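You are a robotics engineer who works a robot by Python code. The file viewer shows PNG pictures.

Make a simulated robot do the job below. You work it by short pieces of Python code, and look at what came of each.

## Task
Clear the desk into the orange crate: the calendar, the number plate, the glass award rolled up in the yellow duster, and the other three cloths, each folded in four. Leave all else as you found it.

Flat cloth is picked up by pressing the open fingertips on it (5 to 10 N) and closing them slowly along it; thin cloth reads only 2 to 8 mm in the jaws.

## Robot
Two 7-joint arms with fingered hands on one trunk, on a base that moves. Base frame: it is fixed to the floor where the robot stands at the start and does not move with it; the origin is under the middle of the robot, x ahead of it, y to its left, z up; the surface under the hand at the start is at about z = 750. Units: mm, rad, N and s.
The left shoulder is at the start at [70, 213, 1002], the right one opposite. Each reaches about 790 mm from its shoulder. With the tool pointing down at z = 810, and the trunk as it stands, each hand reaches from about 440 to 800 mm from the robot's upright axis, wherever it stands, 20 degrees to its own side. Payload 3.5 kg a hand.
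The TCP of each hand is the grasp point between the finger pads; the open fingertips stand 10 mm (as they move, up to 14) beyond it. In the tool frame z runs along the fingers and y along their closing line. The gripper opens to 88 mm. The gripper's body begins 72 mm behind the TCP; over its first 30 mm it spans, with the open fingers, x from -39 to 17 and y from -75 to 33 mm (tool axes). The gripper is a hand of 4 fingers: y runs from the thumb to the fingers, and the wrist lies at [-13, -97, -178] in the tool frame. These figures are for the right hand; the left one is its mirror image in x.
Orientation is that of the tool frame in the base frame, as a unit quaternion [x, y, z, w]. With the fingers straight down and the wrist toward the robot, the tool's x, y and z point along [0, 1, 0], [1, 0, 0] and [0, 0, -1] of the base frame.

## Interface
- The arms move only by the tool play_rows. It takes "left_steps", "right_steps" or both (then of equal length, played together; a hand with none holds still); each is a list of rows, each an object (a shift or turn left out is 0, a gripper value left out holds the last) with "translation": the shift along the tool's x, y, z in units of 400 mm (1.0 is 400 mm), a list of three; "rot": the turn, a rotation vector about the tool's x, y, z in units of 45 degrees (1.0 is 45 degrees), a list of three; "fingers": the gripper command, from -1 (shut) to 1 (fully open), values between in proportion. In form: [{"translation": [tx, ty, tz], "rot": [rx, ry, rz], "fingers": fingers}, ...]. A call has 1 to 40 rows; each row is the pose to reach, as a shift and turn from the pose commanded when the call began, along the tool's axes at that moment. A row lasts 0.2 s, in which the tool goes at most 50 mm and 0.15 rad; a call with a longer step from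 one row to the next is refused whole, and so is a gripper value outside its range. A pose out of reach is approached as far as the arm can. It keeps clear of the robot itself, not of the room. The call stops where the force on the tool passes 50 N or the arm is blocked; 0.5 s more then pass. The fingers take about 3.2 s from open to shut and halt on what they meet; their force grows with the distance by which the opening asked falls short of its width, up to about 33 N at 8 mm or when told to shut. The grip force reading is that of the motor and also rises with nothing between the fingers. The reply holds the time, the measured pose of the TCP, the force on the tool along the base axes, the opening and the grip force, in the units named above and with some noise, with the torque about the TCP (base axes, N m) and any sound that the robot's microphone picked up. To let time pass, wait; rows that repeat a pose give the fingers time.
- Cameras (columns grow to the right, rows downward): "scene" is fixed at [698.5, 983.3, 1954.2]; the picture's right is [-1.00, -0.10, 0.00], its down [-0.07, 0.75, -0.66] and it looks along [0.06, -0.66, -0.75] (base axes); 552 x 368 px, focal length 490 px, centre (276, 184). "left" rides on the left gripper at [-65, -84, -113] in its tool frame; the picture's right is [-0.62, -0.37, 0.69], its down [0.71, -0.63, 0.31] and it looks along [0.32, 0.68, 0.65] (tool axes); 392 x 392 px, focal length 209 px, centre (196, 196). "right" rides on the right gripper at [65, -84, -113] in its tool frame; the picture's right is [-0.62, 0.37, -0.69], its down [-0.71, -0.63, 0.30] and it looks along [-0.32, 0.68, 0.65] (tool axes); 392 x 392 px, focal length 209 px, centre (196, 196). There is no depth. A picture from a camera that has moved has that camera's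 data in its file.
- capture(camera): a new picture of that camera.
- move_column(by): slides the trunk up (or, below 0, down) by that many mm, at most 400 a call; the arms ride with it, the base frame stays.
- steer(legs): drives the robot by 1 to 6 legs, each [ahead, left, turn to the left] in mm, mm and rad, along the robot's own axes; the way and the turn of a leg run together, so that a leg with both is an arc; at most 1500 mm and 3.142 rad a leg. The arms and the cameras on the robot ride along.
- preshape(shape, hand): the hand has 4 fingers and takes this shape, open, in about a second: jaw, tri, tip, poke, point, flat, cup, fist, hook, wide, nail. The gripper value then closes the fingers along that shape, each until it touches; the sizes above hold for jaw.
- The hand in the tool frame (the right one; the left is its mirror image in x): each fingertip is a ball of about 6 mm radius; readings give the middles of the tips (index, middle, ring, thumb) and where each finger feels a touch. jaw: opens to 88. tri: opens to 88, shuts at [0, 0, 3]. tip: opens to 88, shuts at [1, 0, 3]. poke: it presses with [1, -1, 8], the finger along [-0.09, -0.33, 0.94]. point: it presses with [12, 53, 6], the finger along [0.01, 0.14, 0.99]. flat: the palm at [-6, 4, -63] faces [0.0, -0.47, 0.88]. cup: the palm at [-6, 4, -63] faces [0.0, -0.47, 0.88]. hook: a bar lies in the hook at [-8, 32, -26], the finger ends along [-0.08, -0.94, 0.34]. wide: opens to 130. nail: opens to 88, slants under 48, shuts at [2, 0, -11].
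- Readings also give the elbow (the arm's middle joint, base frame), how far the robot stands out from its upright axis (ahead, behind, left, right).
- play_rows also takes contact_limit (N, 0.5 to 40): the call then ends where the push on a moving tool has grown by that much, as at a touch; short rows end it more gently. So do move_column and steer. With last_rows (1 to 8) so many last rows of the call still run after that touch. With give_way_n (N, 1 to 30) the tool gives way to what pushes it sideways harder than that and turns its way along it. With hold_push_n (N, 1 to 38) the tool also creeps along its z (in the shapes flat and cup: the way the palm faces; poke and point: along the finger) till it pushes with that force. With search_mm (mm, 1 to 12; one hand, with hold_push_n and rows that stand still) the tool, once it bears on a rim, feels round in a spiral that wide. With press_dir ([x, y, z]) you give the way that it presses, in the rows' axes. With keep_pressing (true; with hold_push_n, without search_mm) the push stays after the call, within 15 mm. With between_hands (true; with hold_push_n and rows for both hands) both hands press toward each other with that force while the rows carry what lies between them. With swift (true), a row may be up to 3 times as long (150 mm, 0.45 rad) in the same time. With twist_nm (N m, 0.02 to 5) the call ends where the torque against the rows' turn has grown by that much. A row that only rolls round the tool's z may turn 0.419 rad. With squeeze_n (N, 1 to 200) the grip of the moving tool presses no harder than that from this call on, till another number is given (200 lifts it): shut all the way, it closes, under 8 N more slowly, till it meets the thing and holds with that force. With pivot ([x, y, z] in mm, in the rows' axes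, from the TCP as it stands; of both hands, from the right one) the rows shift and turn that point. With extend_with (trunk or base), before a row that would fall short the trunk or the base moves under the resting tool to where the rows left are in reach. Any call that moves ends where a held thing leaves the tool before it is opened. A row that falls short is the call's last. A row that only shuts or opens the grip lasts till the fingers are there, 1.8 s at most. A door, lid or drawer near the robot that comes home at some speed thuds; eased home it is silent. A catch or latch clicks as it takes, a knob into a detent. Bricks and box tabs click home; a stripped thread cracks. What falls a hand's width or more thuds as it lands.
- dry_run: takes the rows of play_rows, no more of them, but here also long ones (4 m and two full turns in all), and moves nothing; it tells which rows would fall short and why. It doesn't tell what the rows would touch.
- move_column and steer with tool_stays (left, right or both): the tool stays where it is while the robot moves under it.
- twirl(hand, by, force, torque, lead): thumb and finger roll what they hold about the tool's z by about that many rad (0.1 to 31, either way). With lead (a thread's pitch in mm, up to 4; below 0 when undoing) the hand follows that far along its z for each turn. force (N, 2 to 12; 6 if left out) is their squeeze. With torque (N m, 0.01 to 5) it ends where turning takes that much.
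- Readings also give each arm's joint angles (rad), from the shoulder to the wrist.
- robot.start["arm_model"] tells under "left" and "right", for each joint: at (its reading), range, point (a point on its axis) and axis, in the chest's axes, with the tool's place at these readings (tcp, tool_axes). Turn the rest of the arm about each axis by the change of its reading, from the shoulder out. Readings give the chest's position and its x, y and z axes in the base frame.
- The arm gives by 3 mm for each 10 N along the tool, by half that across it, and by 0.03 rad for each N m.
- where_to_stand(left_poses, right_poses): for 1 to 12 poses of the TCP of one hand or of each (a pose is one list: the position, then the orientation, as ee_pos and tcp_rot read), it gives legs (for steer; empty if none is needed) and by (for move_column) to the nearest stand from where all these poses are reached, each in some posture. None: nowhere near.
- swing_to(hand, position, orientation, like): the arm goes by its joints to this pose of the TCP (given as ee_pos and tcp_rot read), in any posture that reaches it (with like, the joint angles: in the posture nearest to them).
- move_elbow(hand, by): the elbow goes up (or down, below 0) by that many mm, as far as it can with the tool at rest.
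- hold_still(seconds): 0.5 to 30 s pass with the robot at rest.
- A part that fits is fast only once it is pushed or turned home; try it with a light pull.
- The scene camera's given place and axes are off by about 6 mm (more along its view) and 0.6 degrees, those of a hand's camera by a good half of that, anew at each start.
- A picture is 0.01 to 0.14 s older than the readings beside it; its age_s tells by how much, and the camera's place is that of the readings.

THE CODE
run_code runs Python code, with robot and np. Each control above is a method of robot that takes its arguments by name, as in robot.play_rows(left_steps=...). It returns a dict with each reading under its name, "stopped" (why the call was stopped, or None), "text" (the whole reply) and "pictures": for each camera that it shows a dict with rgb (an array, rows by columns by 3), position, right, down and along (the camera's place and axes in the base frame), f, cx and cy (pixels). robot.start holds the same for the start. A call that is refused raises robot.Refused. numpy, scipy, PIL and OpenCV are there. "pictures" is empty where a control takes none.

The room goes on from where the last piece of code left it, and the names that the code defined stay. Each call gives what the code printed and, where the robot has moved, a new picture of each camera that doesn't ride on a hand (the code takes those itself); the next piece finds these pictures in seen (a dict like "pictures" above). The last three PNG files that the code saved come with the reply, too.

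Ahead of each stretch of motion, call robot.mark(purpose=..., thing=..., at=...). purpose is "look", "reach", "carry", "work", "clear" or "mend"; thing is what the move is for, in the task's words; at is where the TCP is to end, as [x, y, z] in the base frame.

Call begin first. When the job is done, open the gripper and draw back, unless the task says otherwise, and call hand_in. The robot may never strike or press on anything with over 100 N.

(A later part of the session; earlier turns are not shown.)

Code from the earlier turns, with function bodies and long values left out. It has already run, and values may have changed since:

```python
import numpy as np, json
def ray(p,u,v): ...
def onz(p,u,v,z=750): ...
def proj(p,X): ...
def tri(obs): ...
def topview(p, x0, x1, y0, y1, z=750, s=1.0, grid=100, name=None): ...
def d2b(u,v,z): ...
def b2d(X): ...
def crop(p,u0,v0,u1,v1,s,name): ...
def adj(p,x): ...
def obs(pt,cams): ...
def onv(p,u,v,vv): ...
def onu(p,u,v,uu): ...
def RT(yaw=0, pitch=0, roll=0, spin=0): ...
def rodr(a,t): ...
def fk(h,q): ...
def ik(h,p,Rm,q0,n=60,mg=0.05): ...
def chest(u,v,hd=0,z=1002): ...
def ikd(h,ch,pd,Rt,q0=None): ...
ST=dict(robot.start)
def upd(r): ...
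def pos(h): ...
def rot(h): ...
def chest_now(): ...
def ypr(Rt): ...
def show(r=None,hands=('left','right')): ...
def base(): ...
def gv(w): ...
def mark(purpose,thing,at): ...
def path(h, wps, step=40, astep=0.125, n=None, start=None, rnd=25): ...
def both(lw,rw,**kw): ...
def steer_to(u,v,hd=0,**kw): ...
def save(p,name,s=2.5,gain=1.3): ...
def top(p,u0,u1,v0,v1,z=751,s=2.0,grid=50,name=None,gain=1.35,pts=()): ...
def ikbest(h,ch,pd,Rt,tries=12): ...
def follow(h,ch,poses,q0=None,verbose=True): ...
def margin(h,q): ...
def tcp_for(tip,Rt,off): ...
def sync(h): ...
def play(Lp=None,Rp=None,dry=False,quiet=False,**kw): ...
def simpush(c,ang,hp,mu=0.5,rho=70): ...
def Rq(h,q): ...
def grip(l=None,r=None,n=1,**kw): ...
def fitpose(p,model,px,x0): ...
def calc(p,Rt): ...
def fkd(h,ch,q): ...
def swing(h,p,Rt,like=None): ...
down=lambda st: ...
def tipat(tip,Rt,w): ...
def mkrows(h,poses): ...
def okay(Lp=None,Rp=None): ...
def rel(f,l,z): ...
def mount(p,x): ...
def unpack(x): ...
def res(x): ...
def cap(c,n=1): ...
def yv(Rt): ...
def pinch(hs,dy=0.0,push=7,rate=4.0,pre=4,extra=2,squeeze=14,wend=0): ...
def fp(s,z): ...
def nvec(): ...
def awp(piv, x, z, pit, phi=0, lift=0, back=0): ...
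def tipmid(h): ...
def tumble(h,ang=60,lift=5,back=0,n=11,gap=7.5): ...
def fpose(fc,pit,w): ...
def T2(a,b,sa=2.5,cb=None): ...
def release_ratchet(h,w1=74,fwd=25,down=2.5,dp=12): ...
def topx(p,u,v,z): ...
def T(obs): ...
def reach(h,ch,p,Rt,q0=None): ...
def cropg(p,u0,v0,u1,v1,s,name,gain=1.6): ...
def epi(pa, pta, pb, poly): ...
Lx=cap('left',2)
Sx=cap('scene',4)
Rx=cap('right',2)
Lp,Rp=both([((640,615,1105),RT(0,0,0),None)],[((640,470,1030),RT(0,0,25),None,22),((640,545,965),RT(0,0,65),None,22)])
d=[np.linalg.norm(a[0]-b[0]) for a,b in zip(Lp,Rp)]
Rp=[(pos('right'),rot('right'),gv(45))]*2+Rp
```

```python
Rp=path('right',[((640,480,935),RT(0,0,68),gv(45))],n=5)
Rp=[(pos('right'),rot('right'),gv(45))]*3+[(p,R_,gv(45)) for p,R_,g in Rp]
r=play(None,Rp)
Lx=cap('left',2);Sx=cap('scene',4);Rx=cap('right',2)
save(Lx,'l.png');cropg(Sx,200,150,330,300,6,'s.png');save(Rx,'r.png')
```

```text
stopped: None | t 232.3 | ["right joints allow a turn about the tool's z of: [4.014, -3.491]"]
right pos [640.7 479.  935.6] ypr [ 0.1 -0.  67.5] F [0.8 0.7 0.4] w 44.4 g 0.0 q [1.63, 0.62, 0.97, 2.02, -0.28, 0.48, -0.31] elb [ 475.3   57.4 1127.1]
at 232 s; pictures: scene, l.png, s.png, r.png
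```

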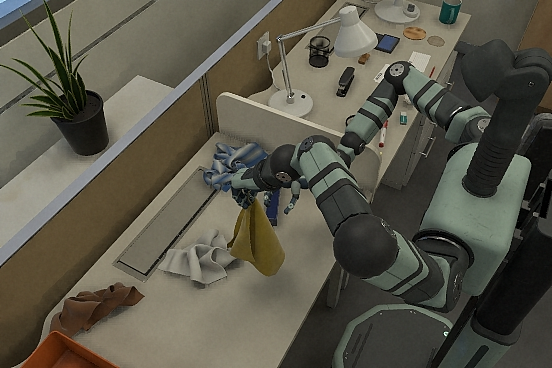

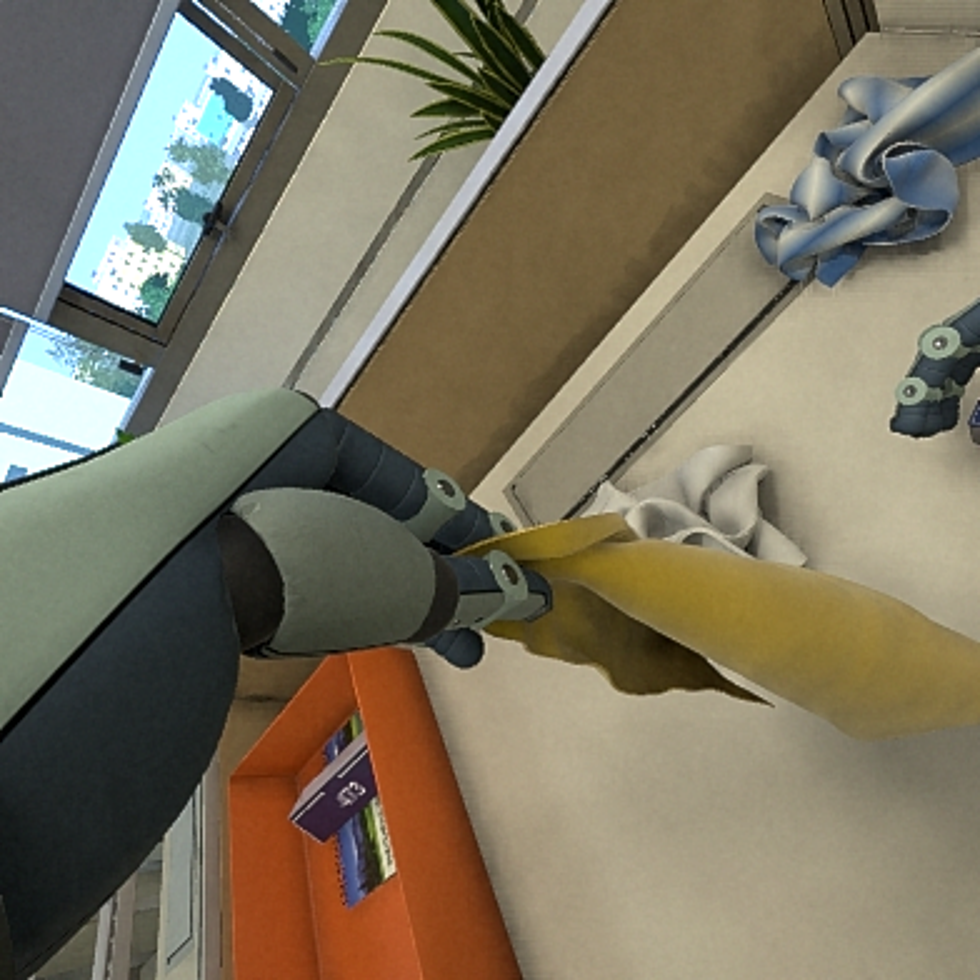

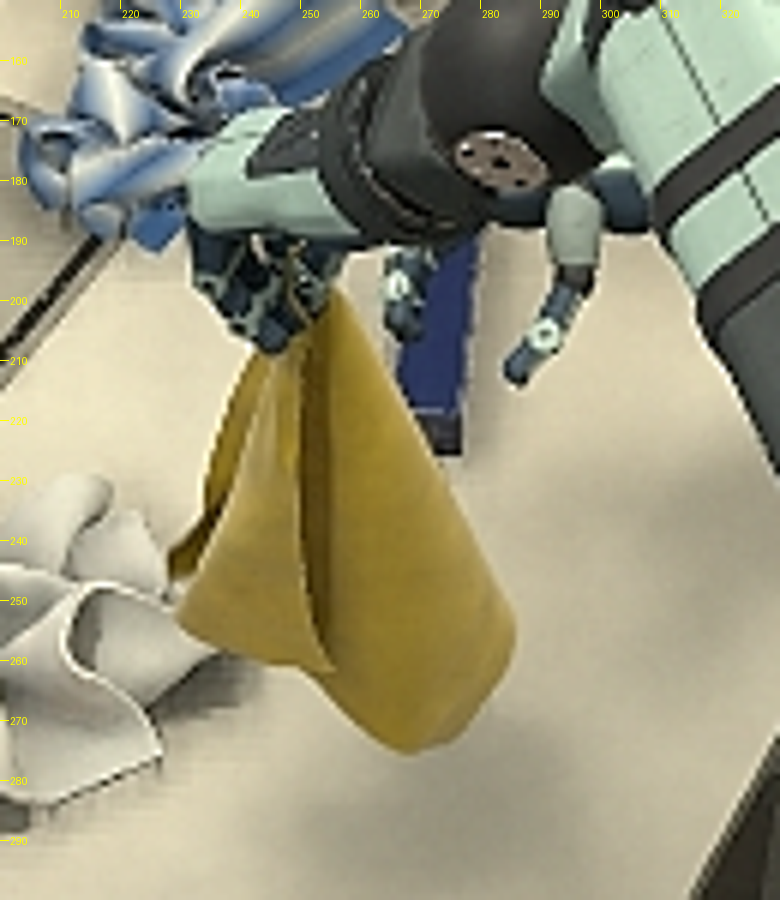

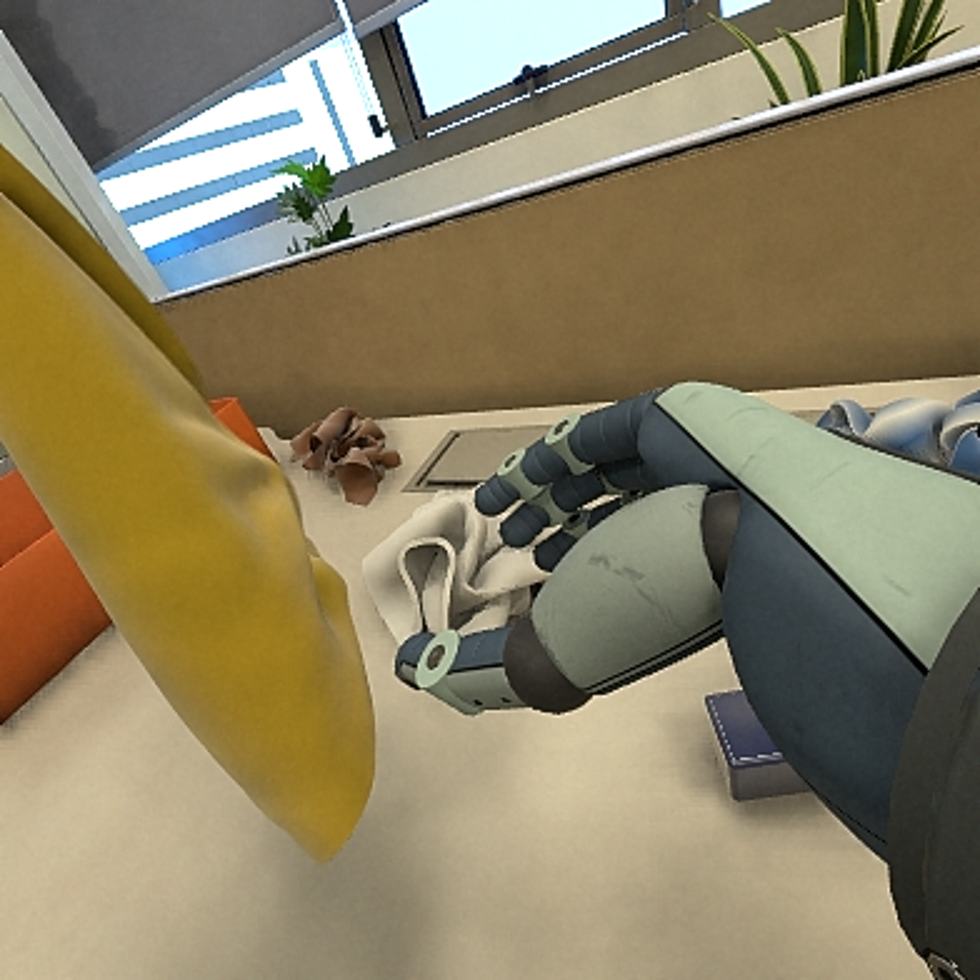

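```python
Lx=cap('left',3);Sx=cap('scene',6);Rx=cap('right',3)
cropg(Lx,170,190,392,310,5,'l.png');cropg(Sx,215,190,300,285,10,'s.png');cropg(Rx,0,50,170,360,3.2,'r.png')
C=T([(Lx,309.5,282.5),(Sx,255.5,262)])
```

```text
[621.3 629.5 884.8] [[0.6, 0.4], [-0.3, -0.1]]
at 236 s; pictures: l.png, s.png, r.png
```

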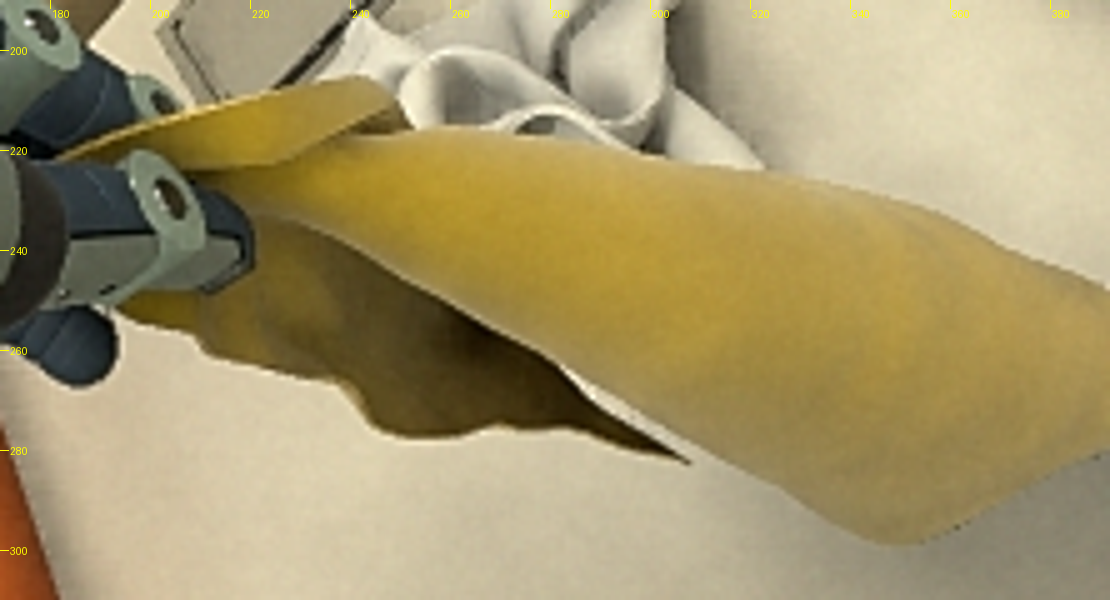

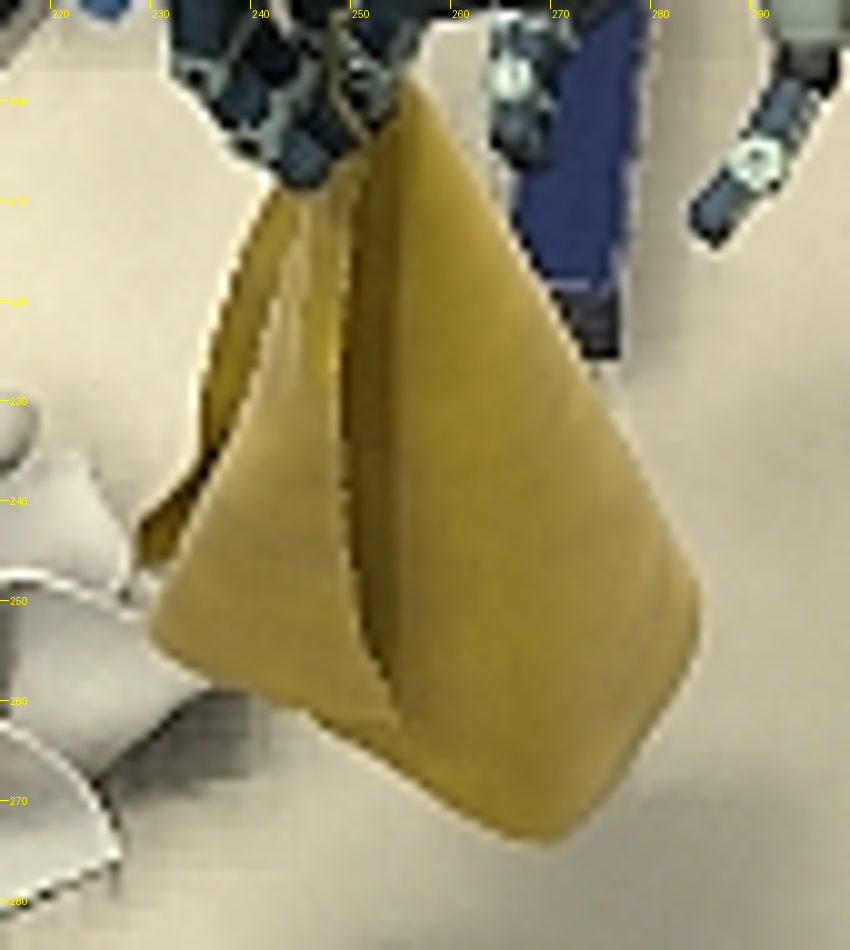

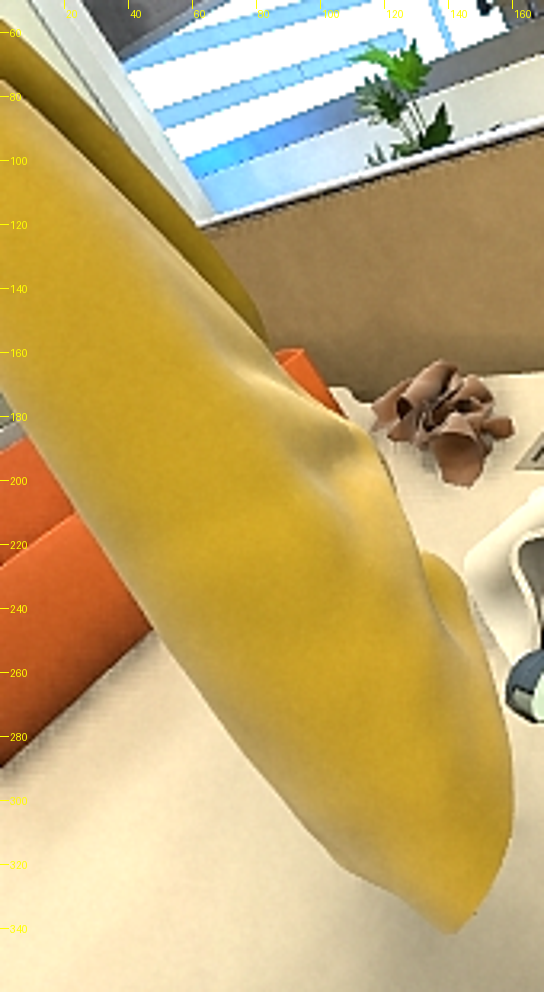

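```python
mark('mend','yellow duster',(640,625,1105))
Lp=path('left',[((640,625,1105),RT(-90),None)])
print(len(Lp),okay(Lp,None))
r=play(Lp,None)
Lx=cap('left',3);Sx=cap('scene',6);Rx=cap('right',3)
cropg(Lx,170,170,392,320,5,'l.png');cropg(Sx,205,190,300,290,10,'s.png');cropg(Rx,0,50,200,360,3.2,'r.png')
```

```text
dry 15 every row is in reach
left fingertips at the last pose, as now bent (base frame): [[825.0, 322.0, 1100.0], [842.0, 323.0, 1101.0], [855.0, 318.0, 1105.0], [833.0, 327.0, 1102.0]]
15 True
stopped: None | t 239.3 | ["left joints allow a turn about the tool's z of: [2.618, -3.142]"]
left pos [ 639.9  624.1 1104.9] ypr [-90.   -0.    0.2] F [-0.3 -0.  -0.5] w 0.0 g 13.8 q [2.59, 0.64, 0.58, 1.53, 0.44, -1.16, -1.77] elb [ 371.5  800.7 1324.8]
at 239 s; pictures: scene, l.png, s.png, r.png
```

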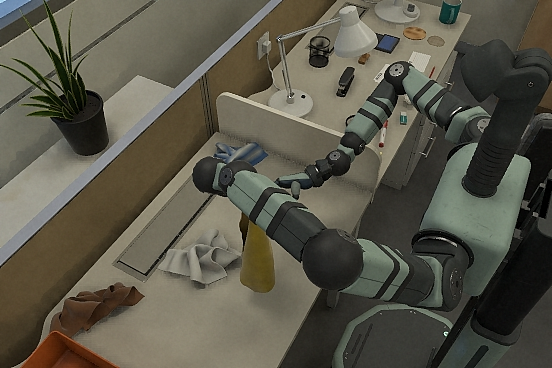

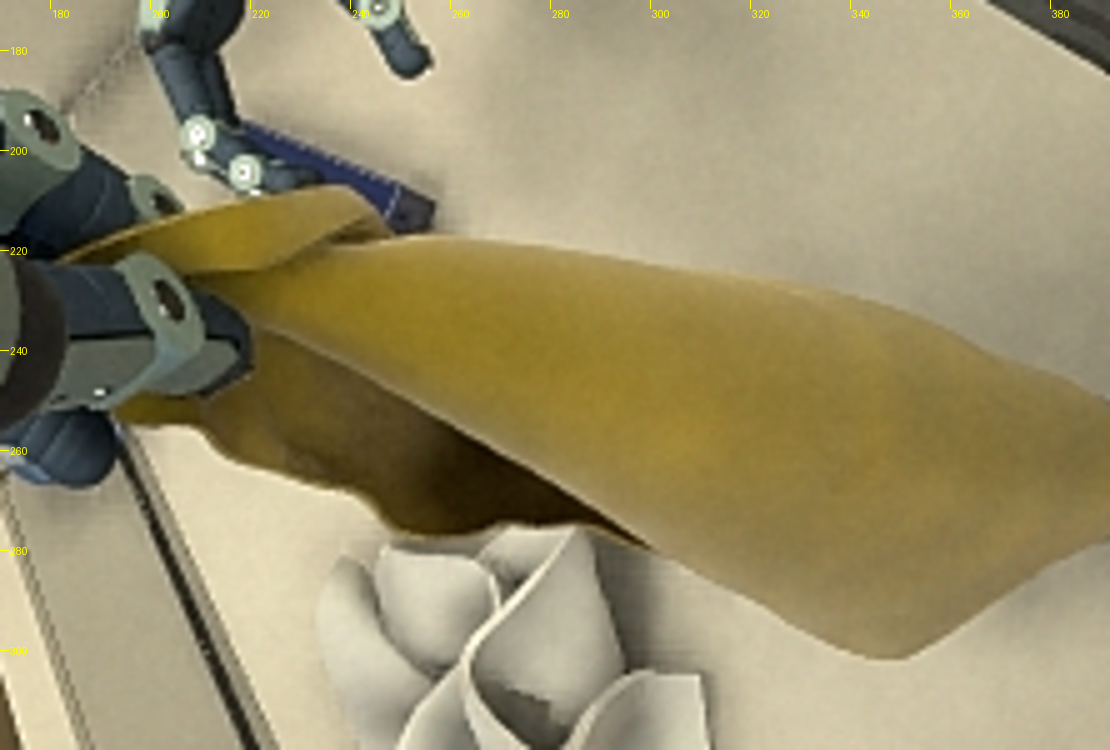

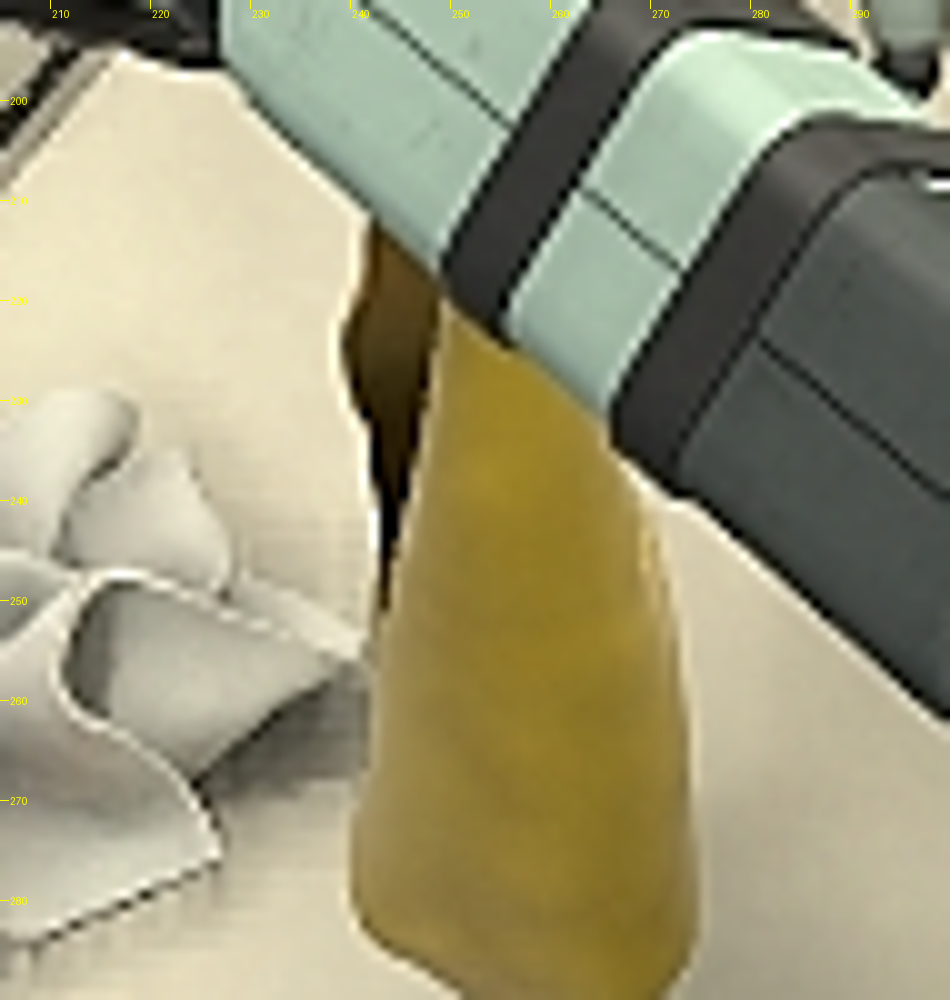

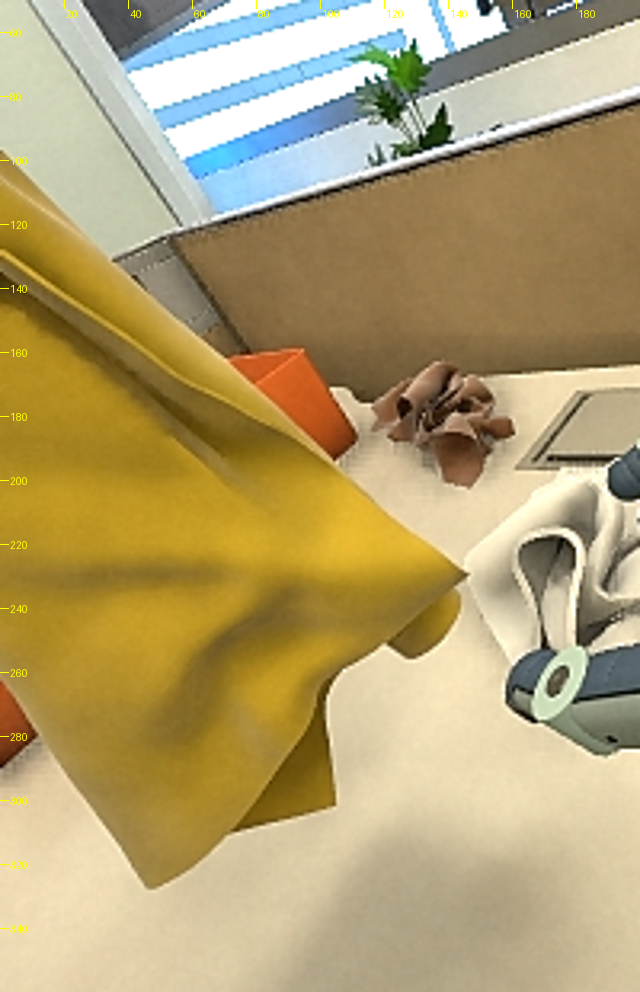

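```python
def onsphere(p,u,v,c,R):
    o,d=ray(p,u,v);d=d/np.linalg.norm(d);c=d2b(*c);b=np.dot(o-c,d);disc=b*b-(np.dot(o-c,o-c)-R*R)
    if disc<0: print('no hit; closest',np.sqrt(np.dot(o-c,o-c)-b*b),b2d(o-b*d));return
    for t in (-b-np.sqrt(disc),-b+np.sqrt(disc)): print(R,round(t),b2d(o+t*d))
for R_ in (215,225,235): onsphere(Rx,146.5,229.5,pos('left'),R_)
# earlier scene view, turned with the hand
o,d=ray(Sx,228.5,246.5);o=b2d(o);d=b2d(d*1000)/1000
c0=np.array([640,613.9,1103.8]);c1=pos('left');M=np.array([[0,1,0],[-1,0,0],[0,0,1.]])
o2=M@(o-c0)+c1;d2=M@d
o1,d1=ray(Rx,146.5,229.5);o1=b2d(o1);d1=b2d(d1*1000)/1000
t=np.linalg.lstsq(np.c_[d1,-d2],o2-o1,rcond=None)[0];print(o1+t[0]*d1,o2+t[1]*d2)
```

```text
215 63 [ 584.3  443.9 1001.7]
215 235 [665.7 557.  902.3]
225 41 [ 573.5  428.9 1014.9]
225 257 [676.5 572.  889.1]
235 21 [ 564.2  416.1 1026.2]
235 277 [685.8 584.9 877.8]
[666.4 558.  901.4] [657.3 565.8 902.9]
at 239 s; pictures: none, as the robot has not moved
```

```python
R1=Rx
Rg=RT(18,0,72);zd=b2d(Rg.apply([0,0,100]))/100;yd=b2d(Rg.apply([0,100,0]))/100
G=np.array([664,580,912.])
mark('reach','yellow duster',G)
Rp=path('right',[(G-62*zd,Rg,gv(40))],step=25)
print(len(Rp),okay(None,Rp))
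r=play(None,Rp)
Rx=cap('right',3);Lx=cap('left',2)
cropg(Rx,0,100,240,380,4,'r.png');cropg(R1,0,100,240,380,4,'r0.png');save(Lx,'l.png')
```

```text
dry 5 every row is in reach
right fingertips at the last pose, as now bent (base frame): [[862.0, 217.0, 935.0], [861.0, 213.0, 921.0], [861.0, 206.0, 909.0], [804.0, 221.0, 930.0]]
5 True
stopped: None | t 240.9 | ["right joints allow a turn about the tool's z of: [2.094, -1.222]"]
right pos [682.3 524.4 930.7] ypr [18.2 -0.1 72.1] F [0.9 0.8 0.5] w 39.8 g 0.0 q [1.56, 0.43, 1.01, 1.54, -0.32, -0.1, -0.21] elb [ 500.4  111.1 1110.9]
at 241 s; pictures: scene, r.png, r0.png, l.png
```

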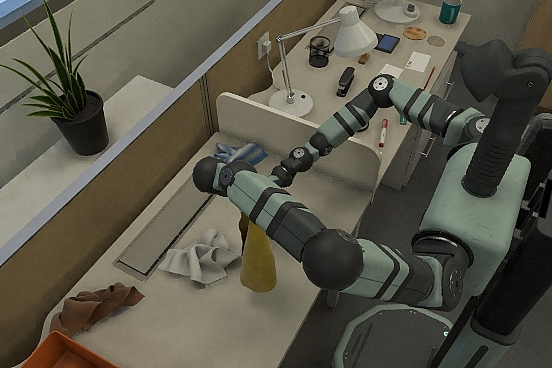

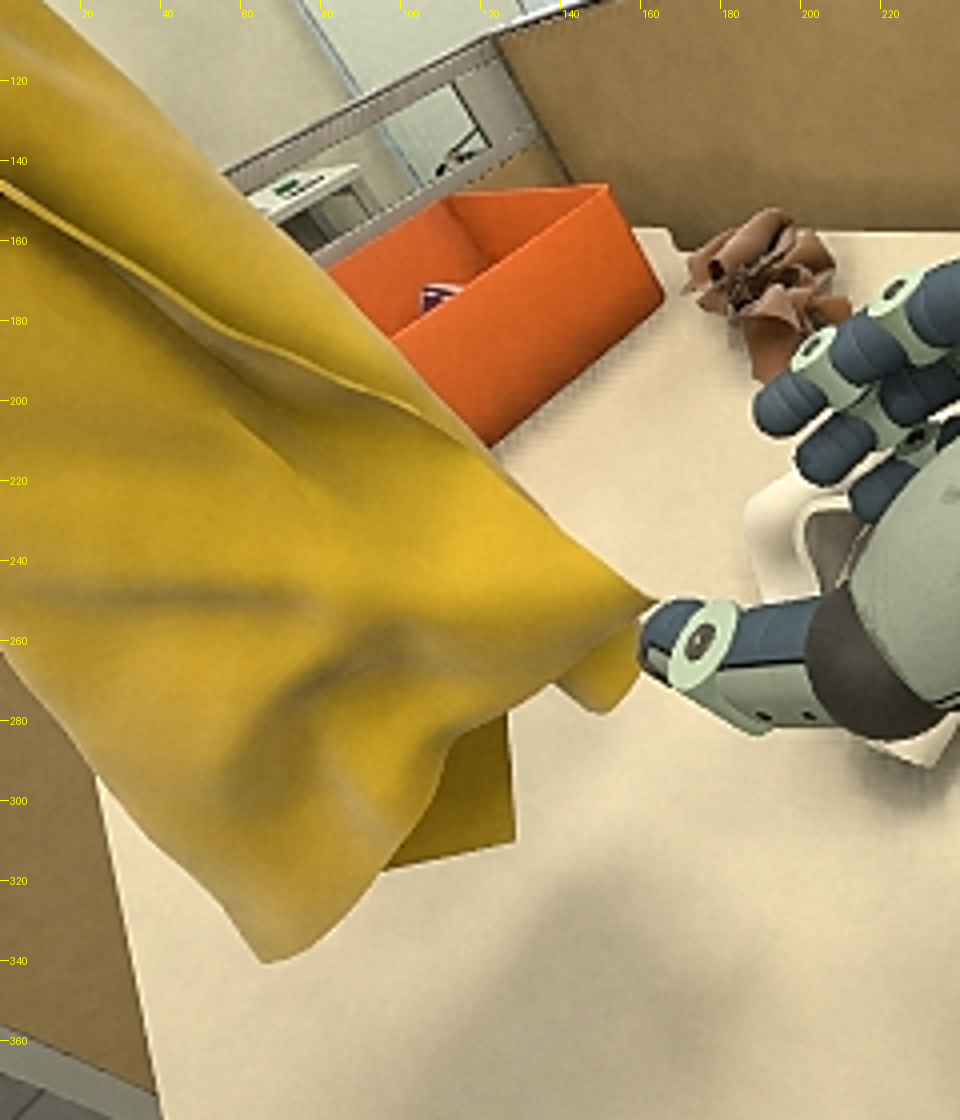

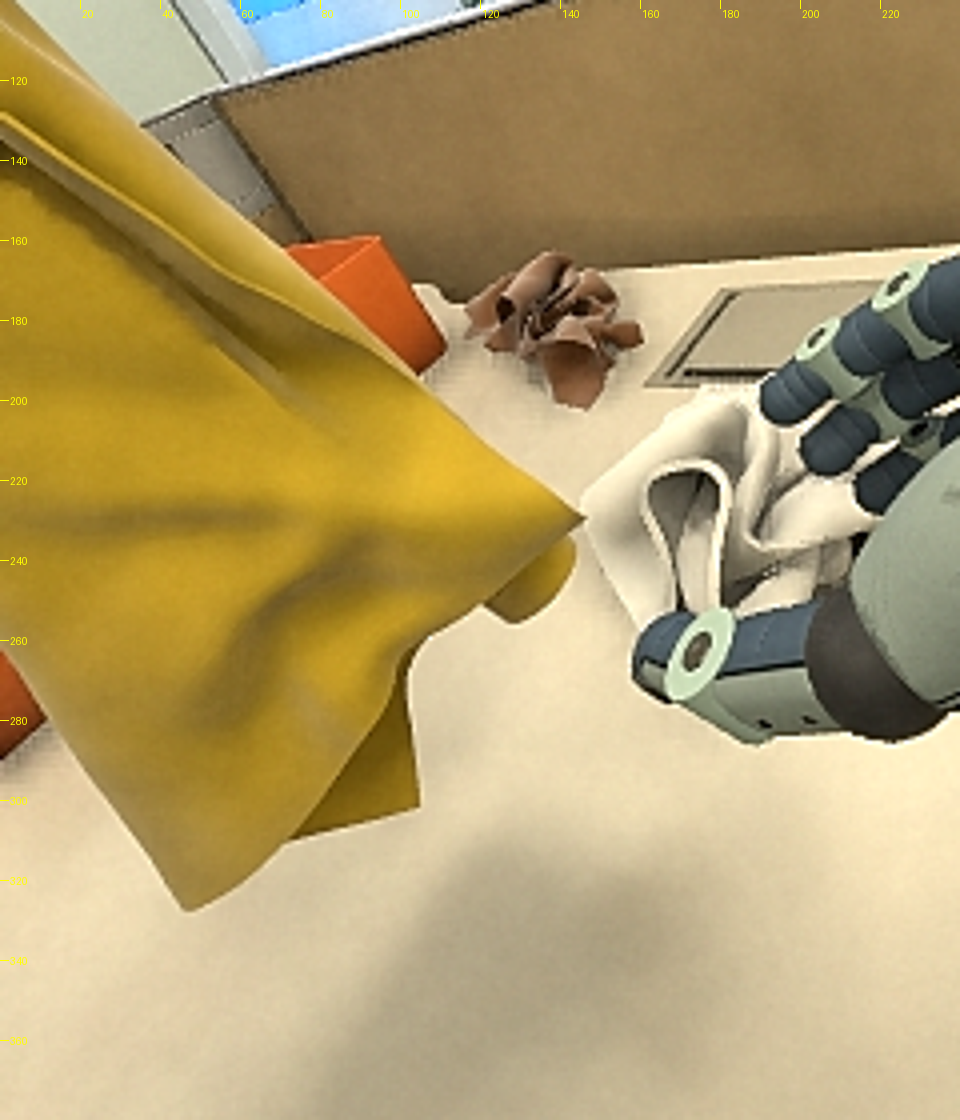

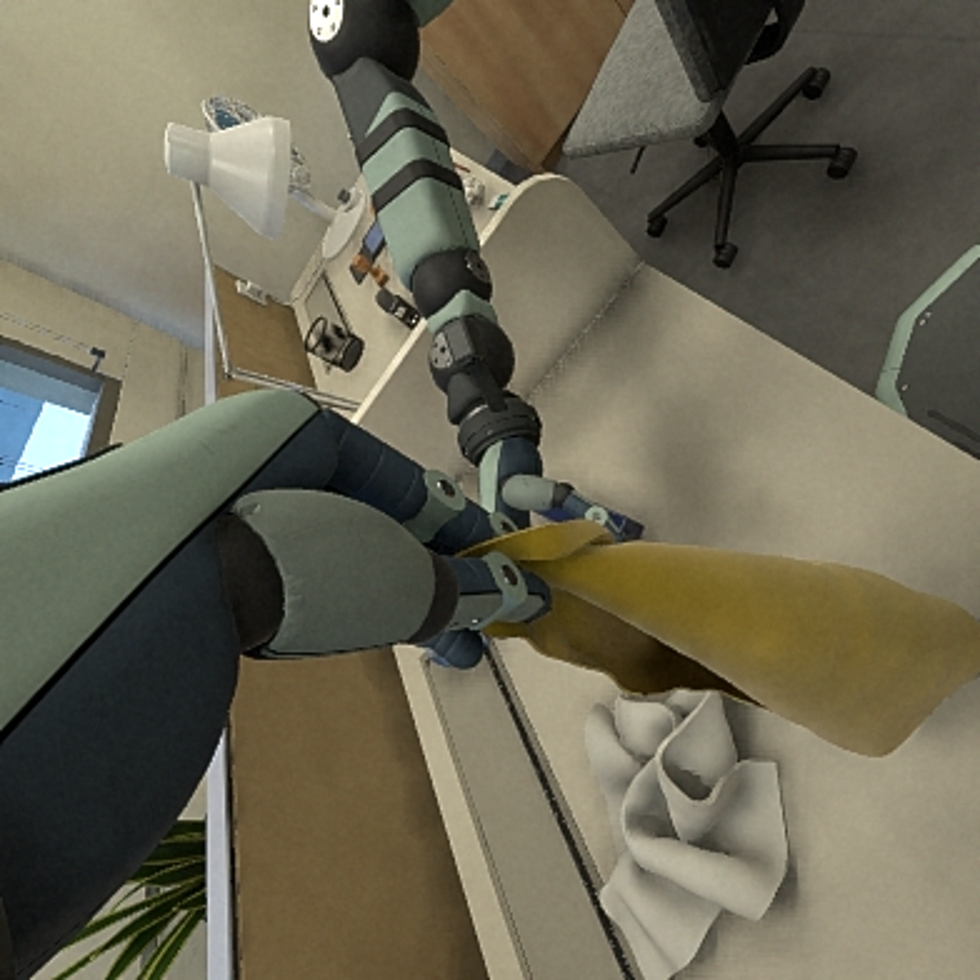

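```python
A=T([(R1,146.5,229.5),(Rx,165,250)])
T([(R1,105,301.5),(Rx,129,310.5)])
T([(R1,47,328),(Rx,66,341)])
e1=[(165,250),(140,230),(120,211),(105,202),(58,184),(0,146)]
for pt in [(130,217.5),(115,205),(100,189.5),(57,168)]: epi(R1,pt,Rx,e1)
e2=[(165,250),(150,261),(138,271),(126,278),(112,285),(109,298),(96,317)]
for pt in [(133,240),(120,251),(106,260)]: epi(R1,pt,Rx,e2)
```

```text
[674.5 570.6 893.5] [[-1.6, -1.3], [1.7, 1.9]]
[613.6 652.3 802.2] [[0.2, 0.1], [-0.2, -0.1]]
[559.  635.9 859.4] [[3.0, 1.4], [-2.5, -2.0]]
[671.6 579.3 913.1] err 0.3 [149.6 237.7]
[668.4 584.9 934.3] err 0.1 [132.3 222.7]
[662.6 582.1 959.4] err 0.1 [112.3 206.4]
[643.3 584.4 996.5] err 0.6 [ 56.5 183. ]
[687.1 627.3 849.6] err 0.0 [162.3 252. ]
[653.9 610.1 870.2] err 0.0 [142.  267.7]
[630.7 600.4 885.9] err 0.0 [121.3 280.3]
at 241 s; pictures: none, as the robot has not moved
```

```python
Rg=RT(33,0,75);zd=b2d(Rg.apply([0,0,100]))/100;yd=b2d(Rg.apply([0,100,0]))/100
G=np.array([659,586,909.])
Rp=path('right',[(G-28*zd,Rg,gv(38),16),(G,Rg,gv(36),12)],rnd=10)
r=play(None,Rp)
Rx=cap('right',1);cropg(Rx,60,140,280,340,4.5,'r0.png')
r=grip(r=-1,n=2,squeeze_n=14)
Rx=cap('right',2);cropg(Rx,60,140,280,340,4.5,'r.png')
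```

```text
stopped: None | t 243.7 | ["right joints allow a turn about the tool's z of: [1.745, -0.698]"]
right pos [659.5 585.1 909.1] ypr [32.8 -0.  75. ] F [0.7 0.9 0.5] w 36.3 g 0.1 q [1.44, 0.2, 1.04, 1.21, -0.37, -0.42, -0.18] elb [ 511.2  178.  1075.8]
stopped: None | t 246.8 | ["right joints allow a turn about the tool's z of: [1.745, -0.698]"]
right pos [659.4 585.2 909.1] ypr [32.8 -0.  75. ] F [0.7 0.9 0.7] w 0.0 g 14.4 q [1.44, 0.2, 1.04, 1.21, -0.37, -0.42, -0.18] elb [ 511.2  178.  1075.8]
[[5.0, 3.3, 4.1], [-11.2, -0.5, 3.9], [-23.1, -0.9, 1.6], [-1.0, -7.1, 3.5]] None [-0.07, 0.04, 0.1]
at 247 s; pictures: scene, r0.png, r.png
```

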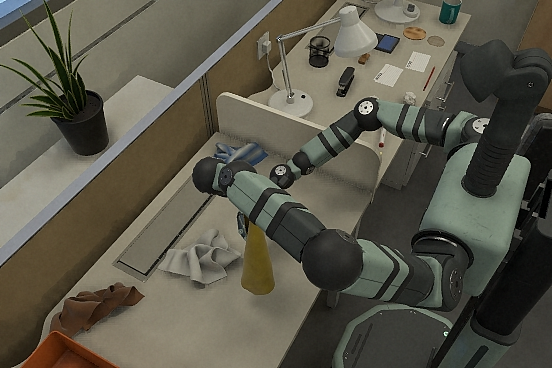

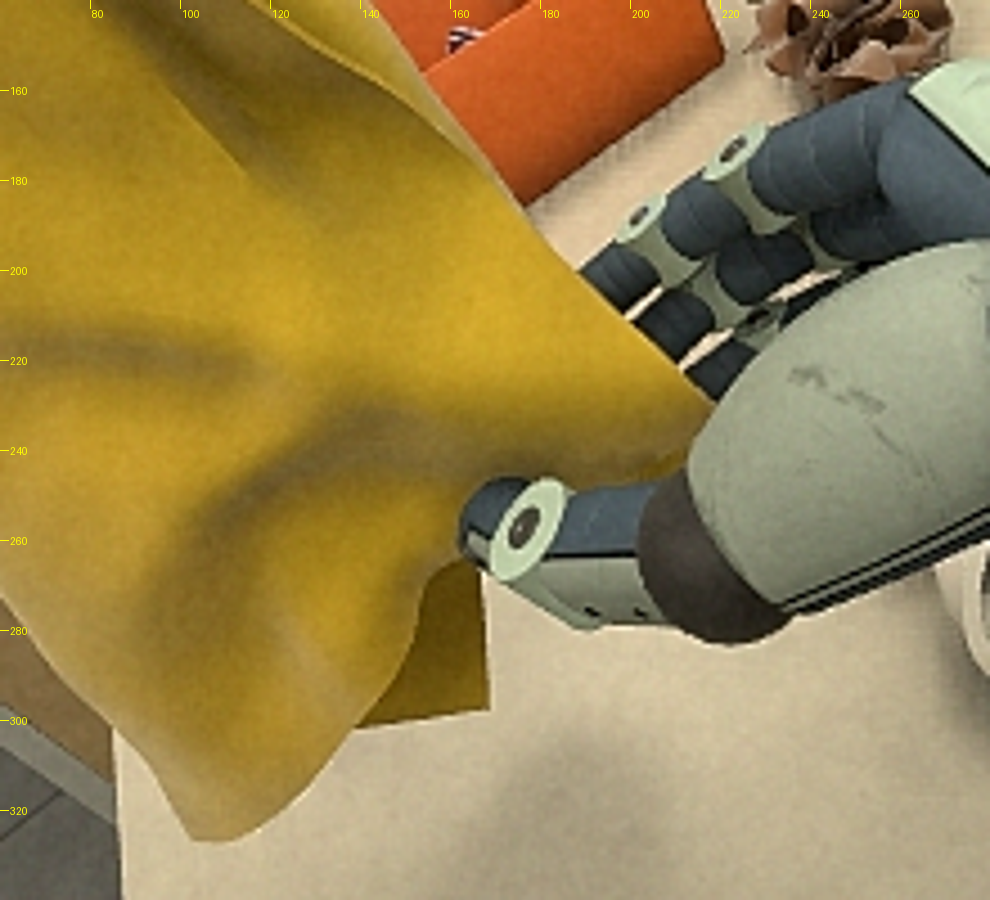

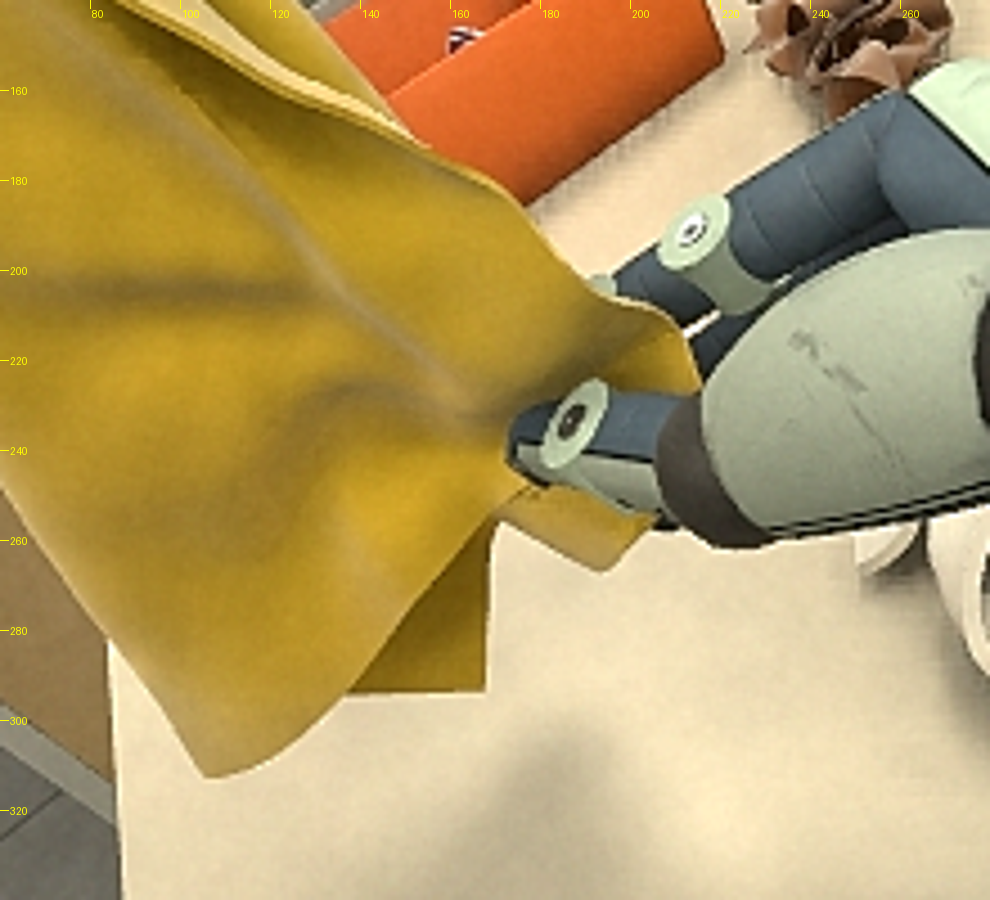

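```python
mark('mend','yellow duster',(640,432,1050))
def arc2(cL,cR,tL,tR,RL1,RR1,n,dmax=None):
    # both hands: middle point and the line between them are interpolated, so the cloth is never stretched
    from scipy.spatial.transform import Slerp,Rotation as Ro
    cL,cR,tL,tR=[np.array(x,float) for x in (cL,cR,tL,tR)]
    d0=cL-cR;d1=tL-tR;n0=np.linalg.norm(d0);n1=np.linalg.norm(d1);w=np.arccos(np.clip(d0@d1/n0/n1,-1,1))
    sl=Slerp([0,1],Ro.concatenate([rot('left'),RL1]));sr=Slerp([0,1],Ro.concatenate([rot('right'),RR1]))
    Lp=[];Rp=[]
    for i in range(1,n+1):
        t=i/n;m=(cL+cR)/2*(1-t)+(tL+tR)/2*t
        e=(np.sin((1-t)*w)*d0/n0+np.sin(t*w)*d1/n1)/np.sin(w) if w>1e-3 else d1/n1
        dd=n0*(1-t)+n1*t-(dmax or 0)*np.sin(np.pi*t)
        Lp.append((m+e*dd/2,sl(t),None));Rp.append((m-e*dd/2,sr(t),None))
    return Lp,Rp
Lp,Rp=arc2(pos('left'),pos('right'),(640,632,1050),(640,432,1050),RT(0,0,-12),RT(0,0,12),14,dmax=12)
print(okay(Lp,Rp))
r=play(Lp,Rp)
Lx=cap('left',2);Sx=cap('scene',4);Rx=cap('right',2)
save(Lx,'l.png');cropg(Sx,200,130,360,300,6,'s.png');save(Rx,'r.png')
```

```text
dry 14 every row is in reach
left fingertips at the last pose, as now bent (base frame): [[839.0, 323.0, 1046.0], [838.0, 340.0, 1044.0], [843.0, 353.0, 1045.0], [833.0, 331.0, 1047.0]]
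right fingertips at the last pose, as now bent (base frame): [[762.0, 151.0, 1047.0], [754.0, 139.0, 1044.0], [748.0, 128.0, 1044.0], [751.0, 150.0, 1047.0]]
True
stopped: None | t 250.2 | ["left joints allow a turn about the tool's z of: [4.014, -2.094]", "right joints allow a turn about the tool's z of: [0.873, -4.189]"]
left pos [ 640.5  632.1 1049.8] ypr [ -0.3  -0.1 -12.2] F [-0.2 -0.5 -0.2] w 0.0 g 13.6 q [2.68, 0.85, 0.72, 2.1, 0.84, -0.08, -0.31] elb [ 333.9  845.7 1305. ]
right pos [ 639.9  432.1 1050.6] ypr [-0.2  0.2 12. ] F [ 0.5  1.  -0.1] w 0.0 g 14.1 q [2.57, 0.16, 0.94, 1.94, 0.76, -0.09, 0.29] elb [ 396.1  187.7 1366.8]
at 250 s; pictures: scene, l.png, s.png, r.png
```

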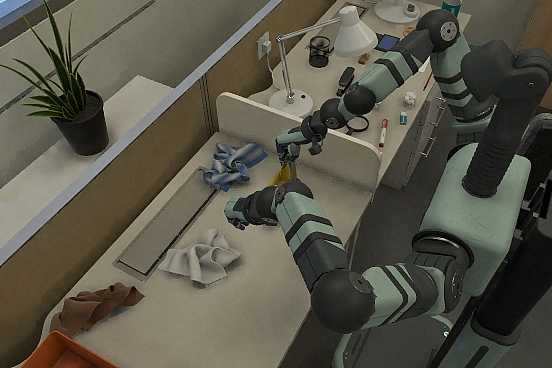

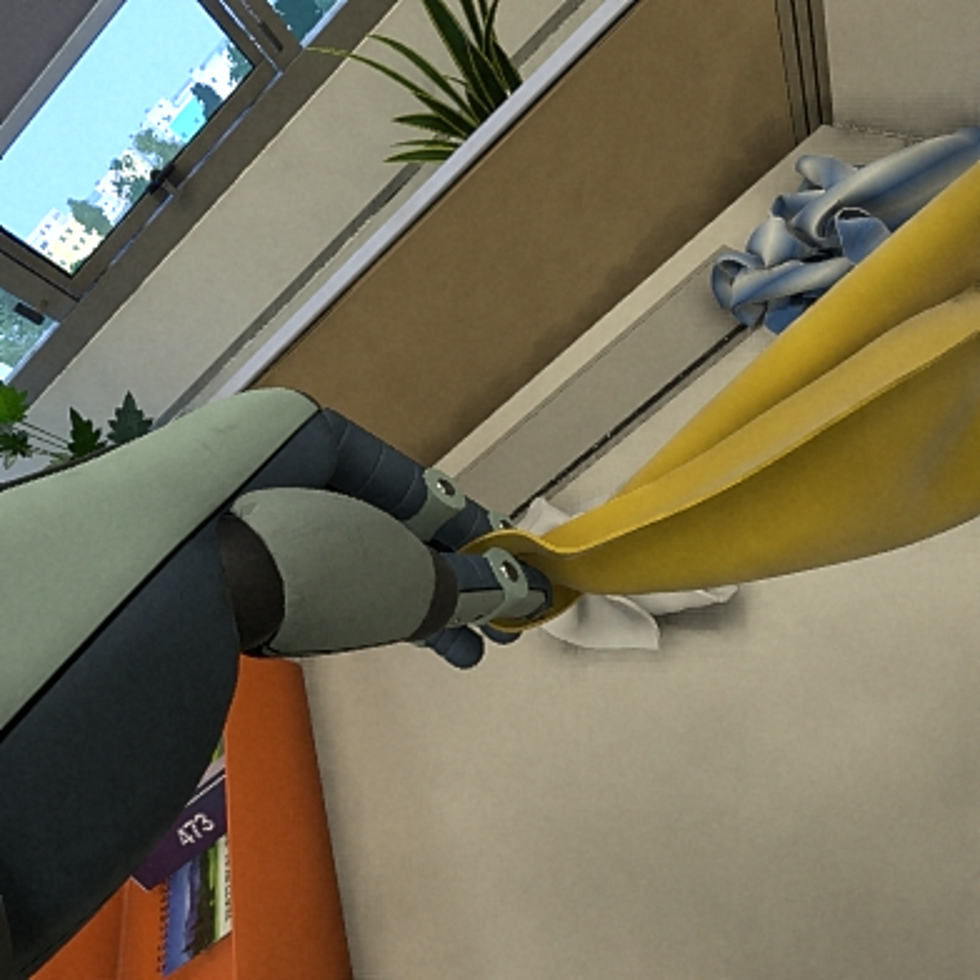

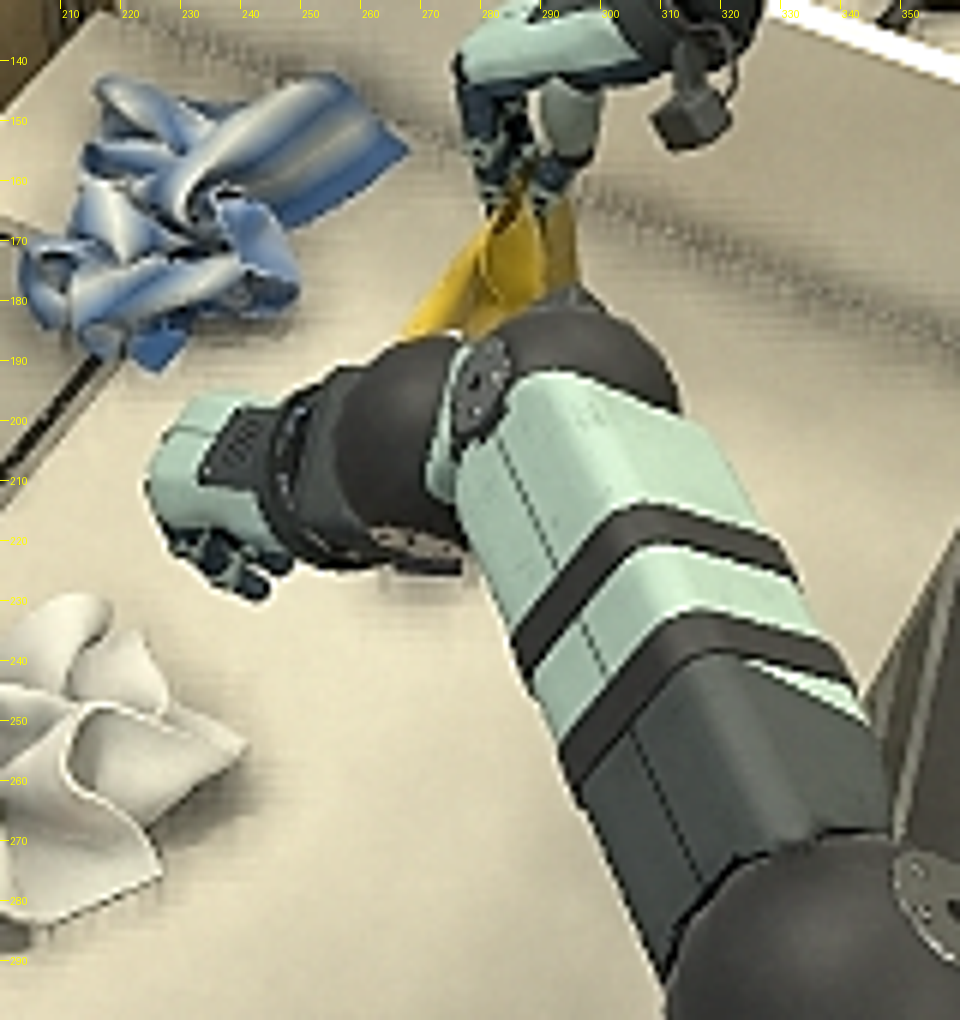

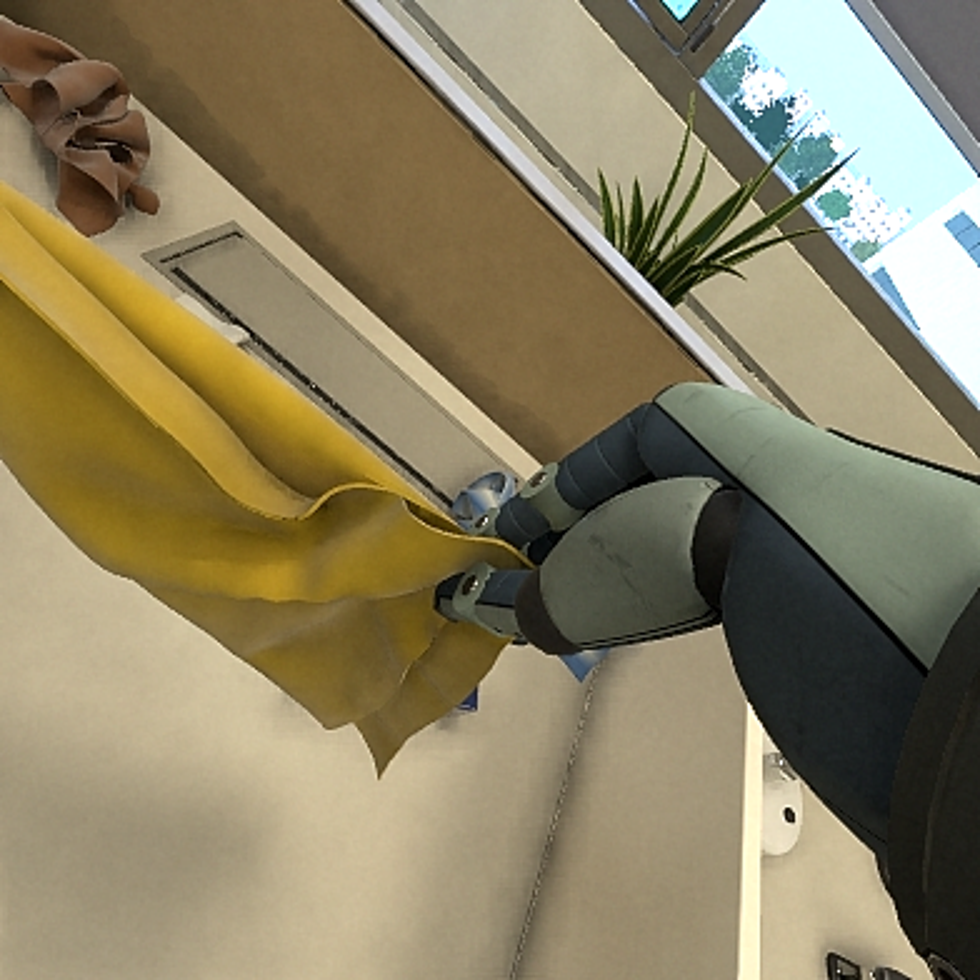

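```python
Rx=cap('right',4);Lx=cap('left',4)
cropg(Rx,100,160,240,320,7,'r.png',1.5);cropg(Lx,160,50,392,280,4.3,'l.png',1.5)
print(ST['right_fingertips'],ST.get('right_touch'))
print(T([(Rx,152,311),(Lx,392,196)]))
```

```text
[[3.9, 2.8, 4.0], [-11.2, -0.5, 3.9], [-23.1, -0.9, 1.6], [-1.0, -7.1, 3.5]] [None, None, None, [2.4, -37.5, 2.9]]
[ 902.4   -2.3 -169.8] [[1.1, -3.2], [4.0, 1.8]]
[ 902.4   -2.3 -169.8]
at 250 s; pictures: r.png, l.png
```

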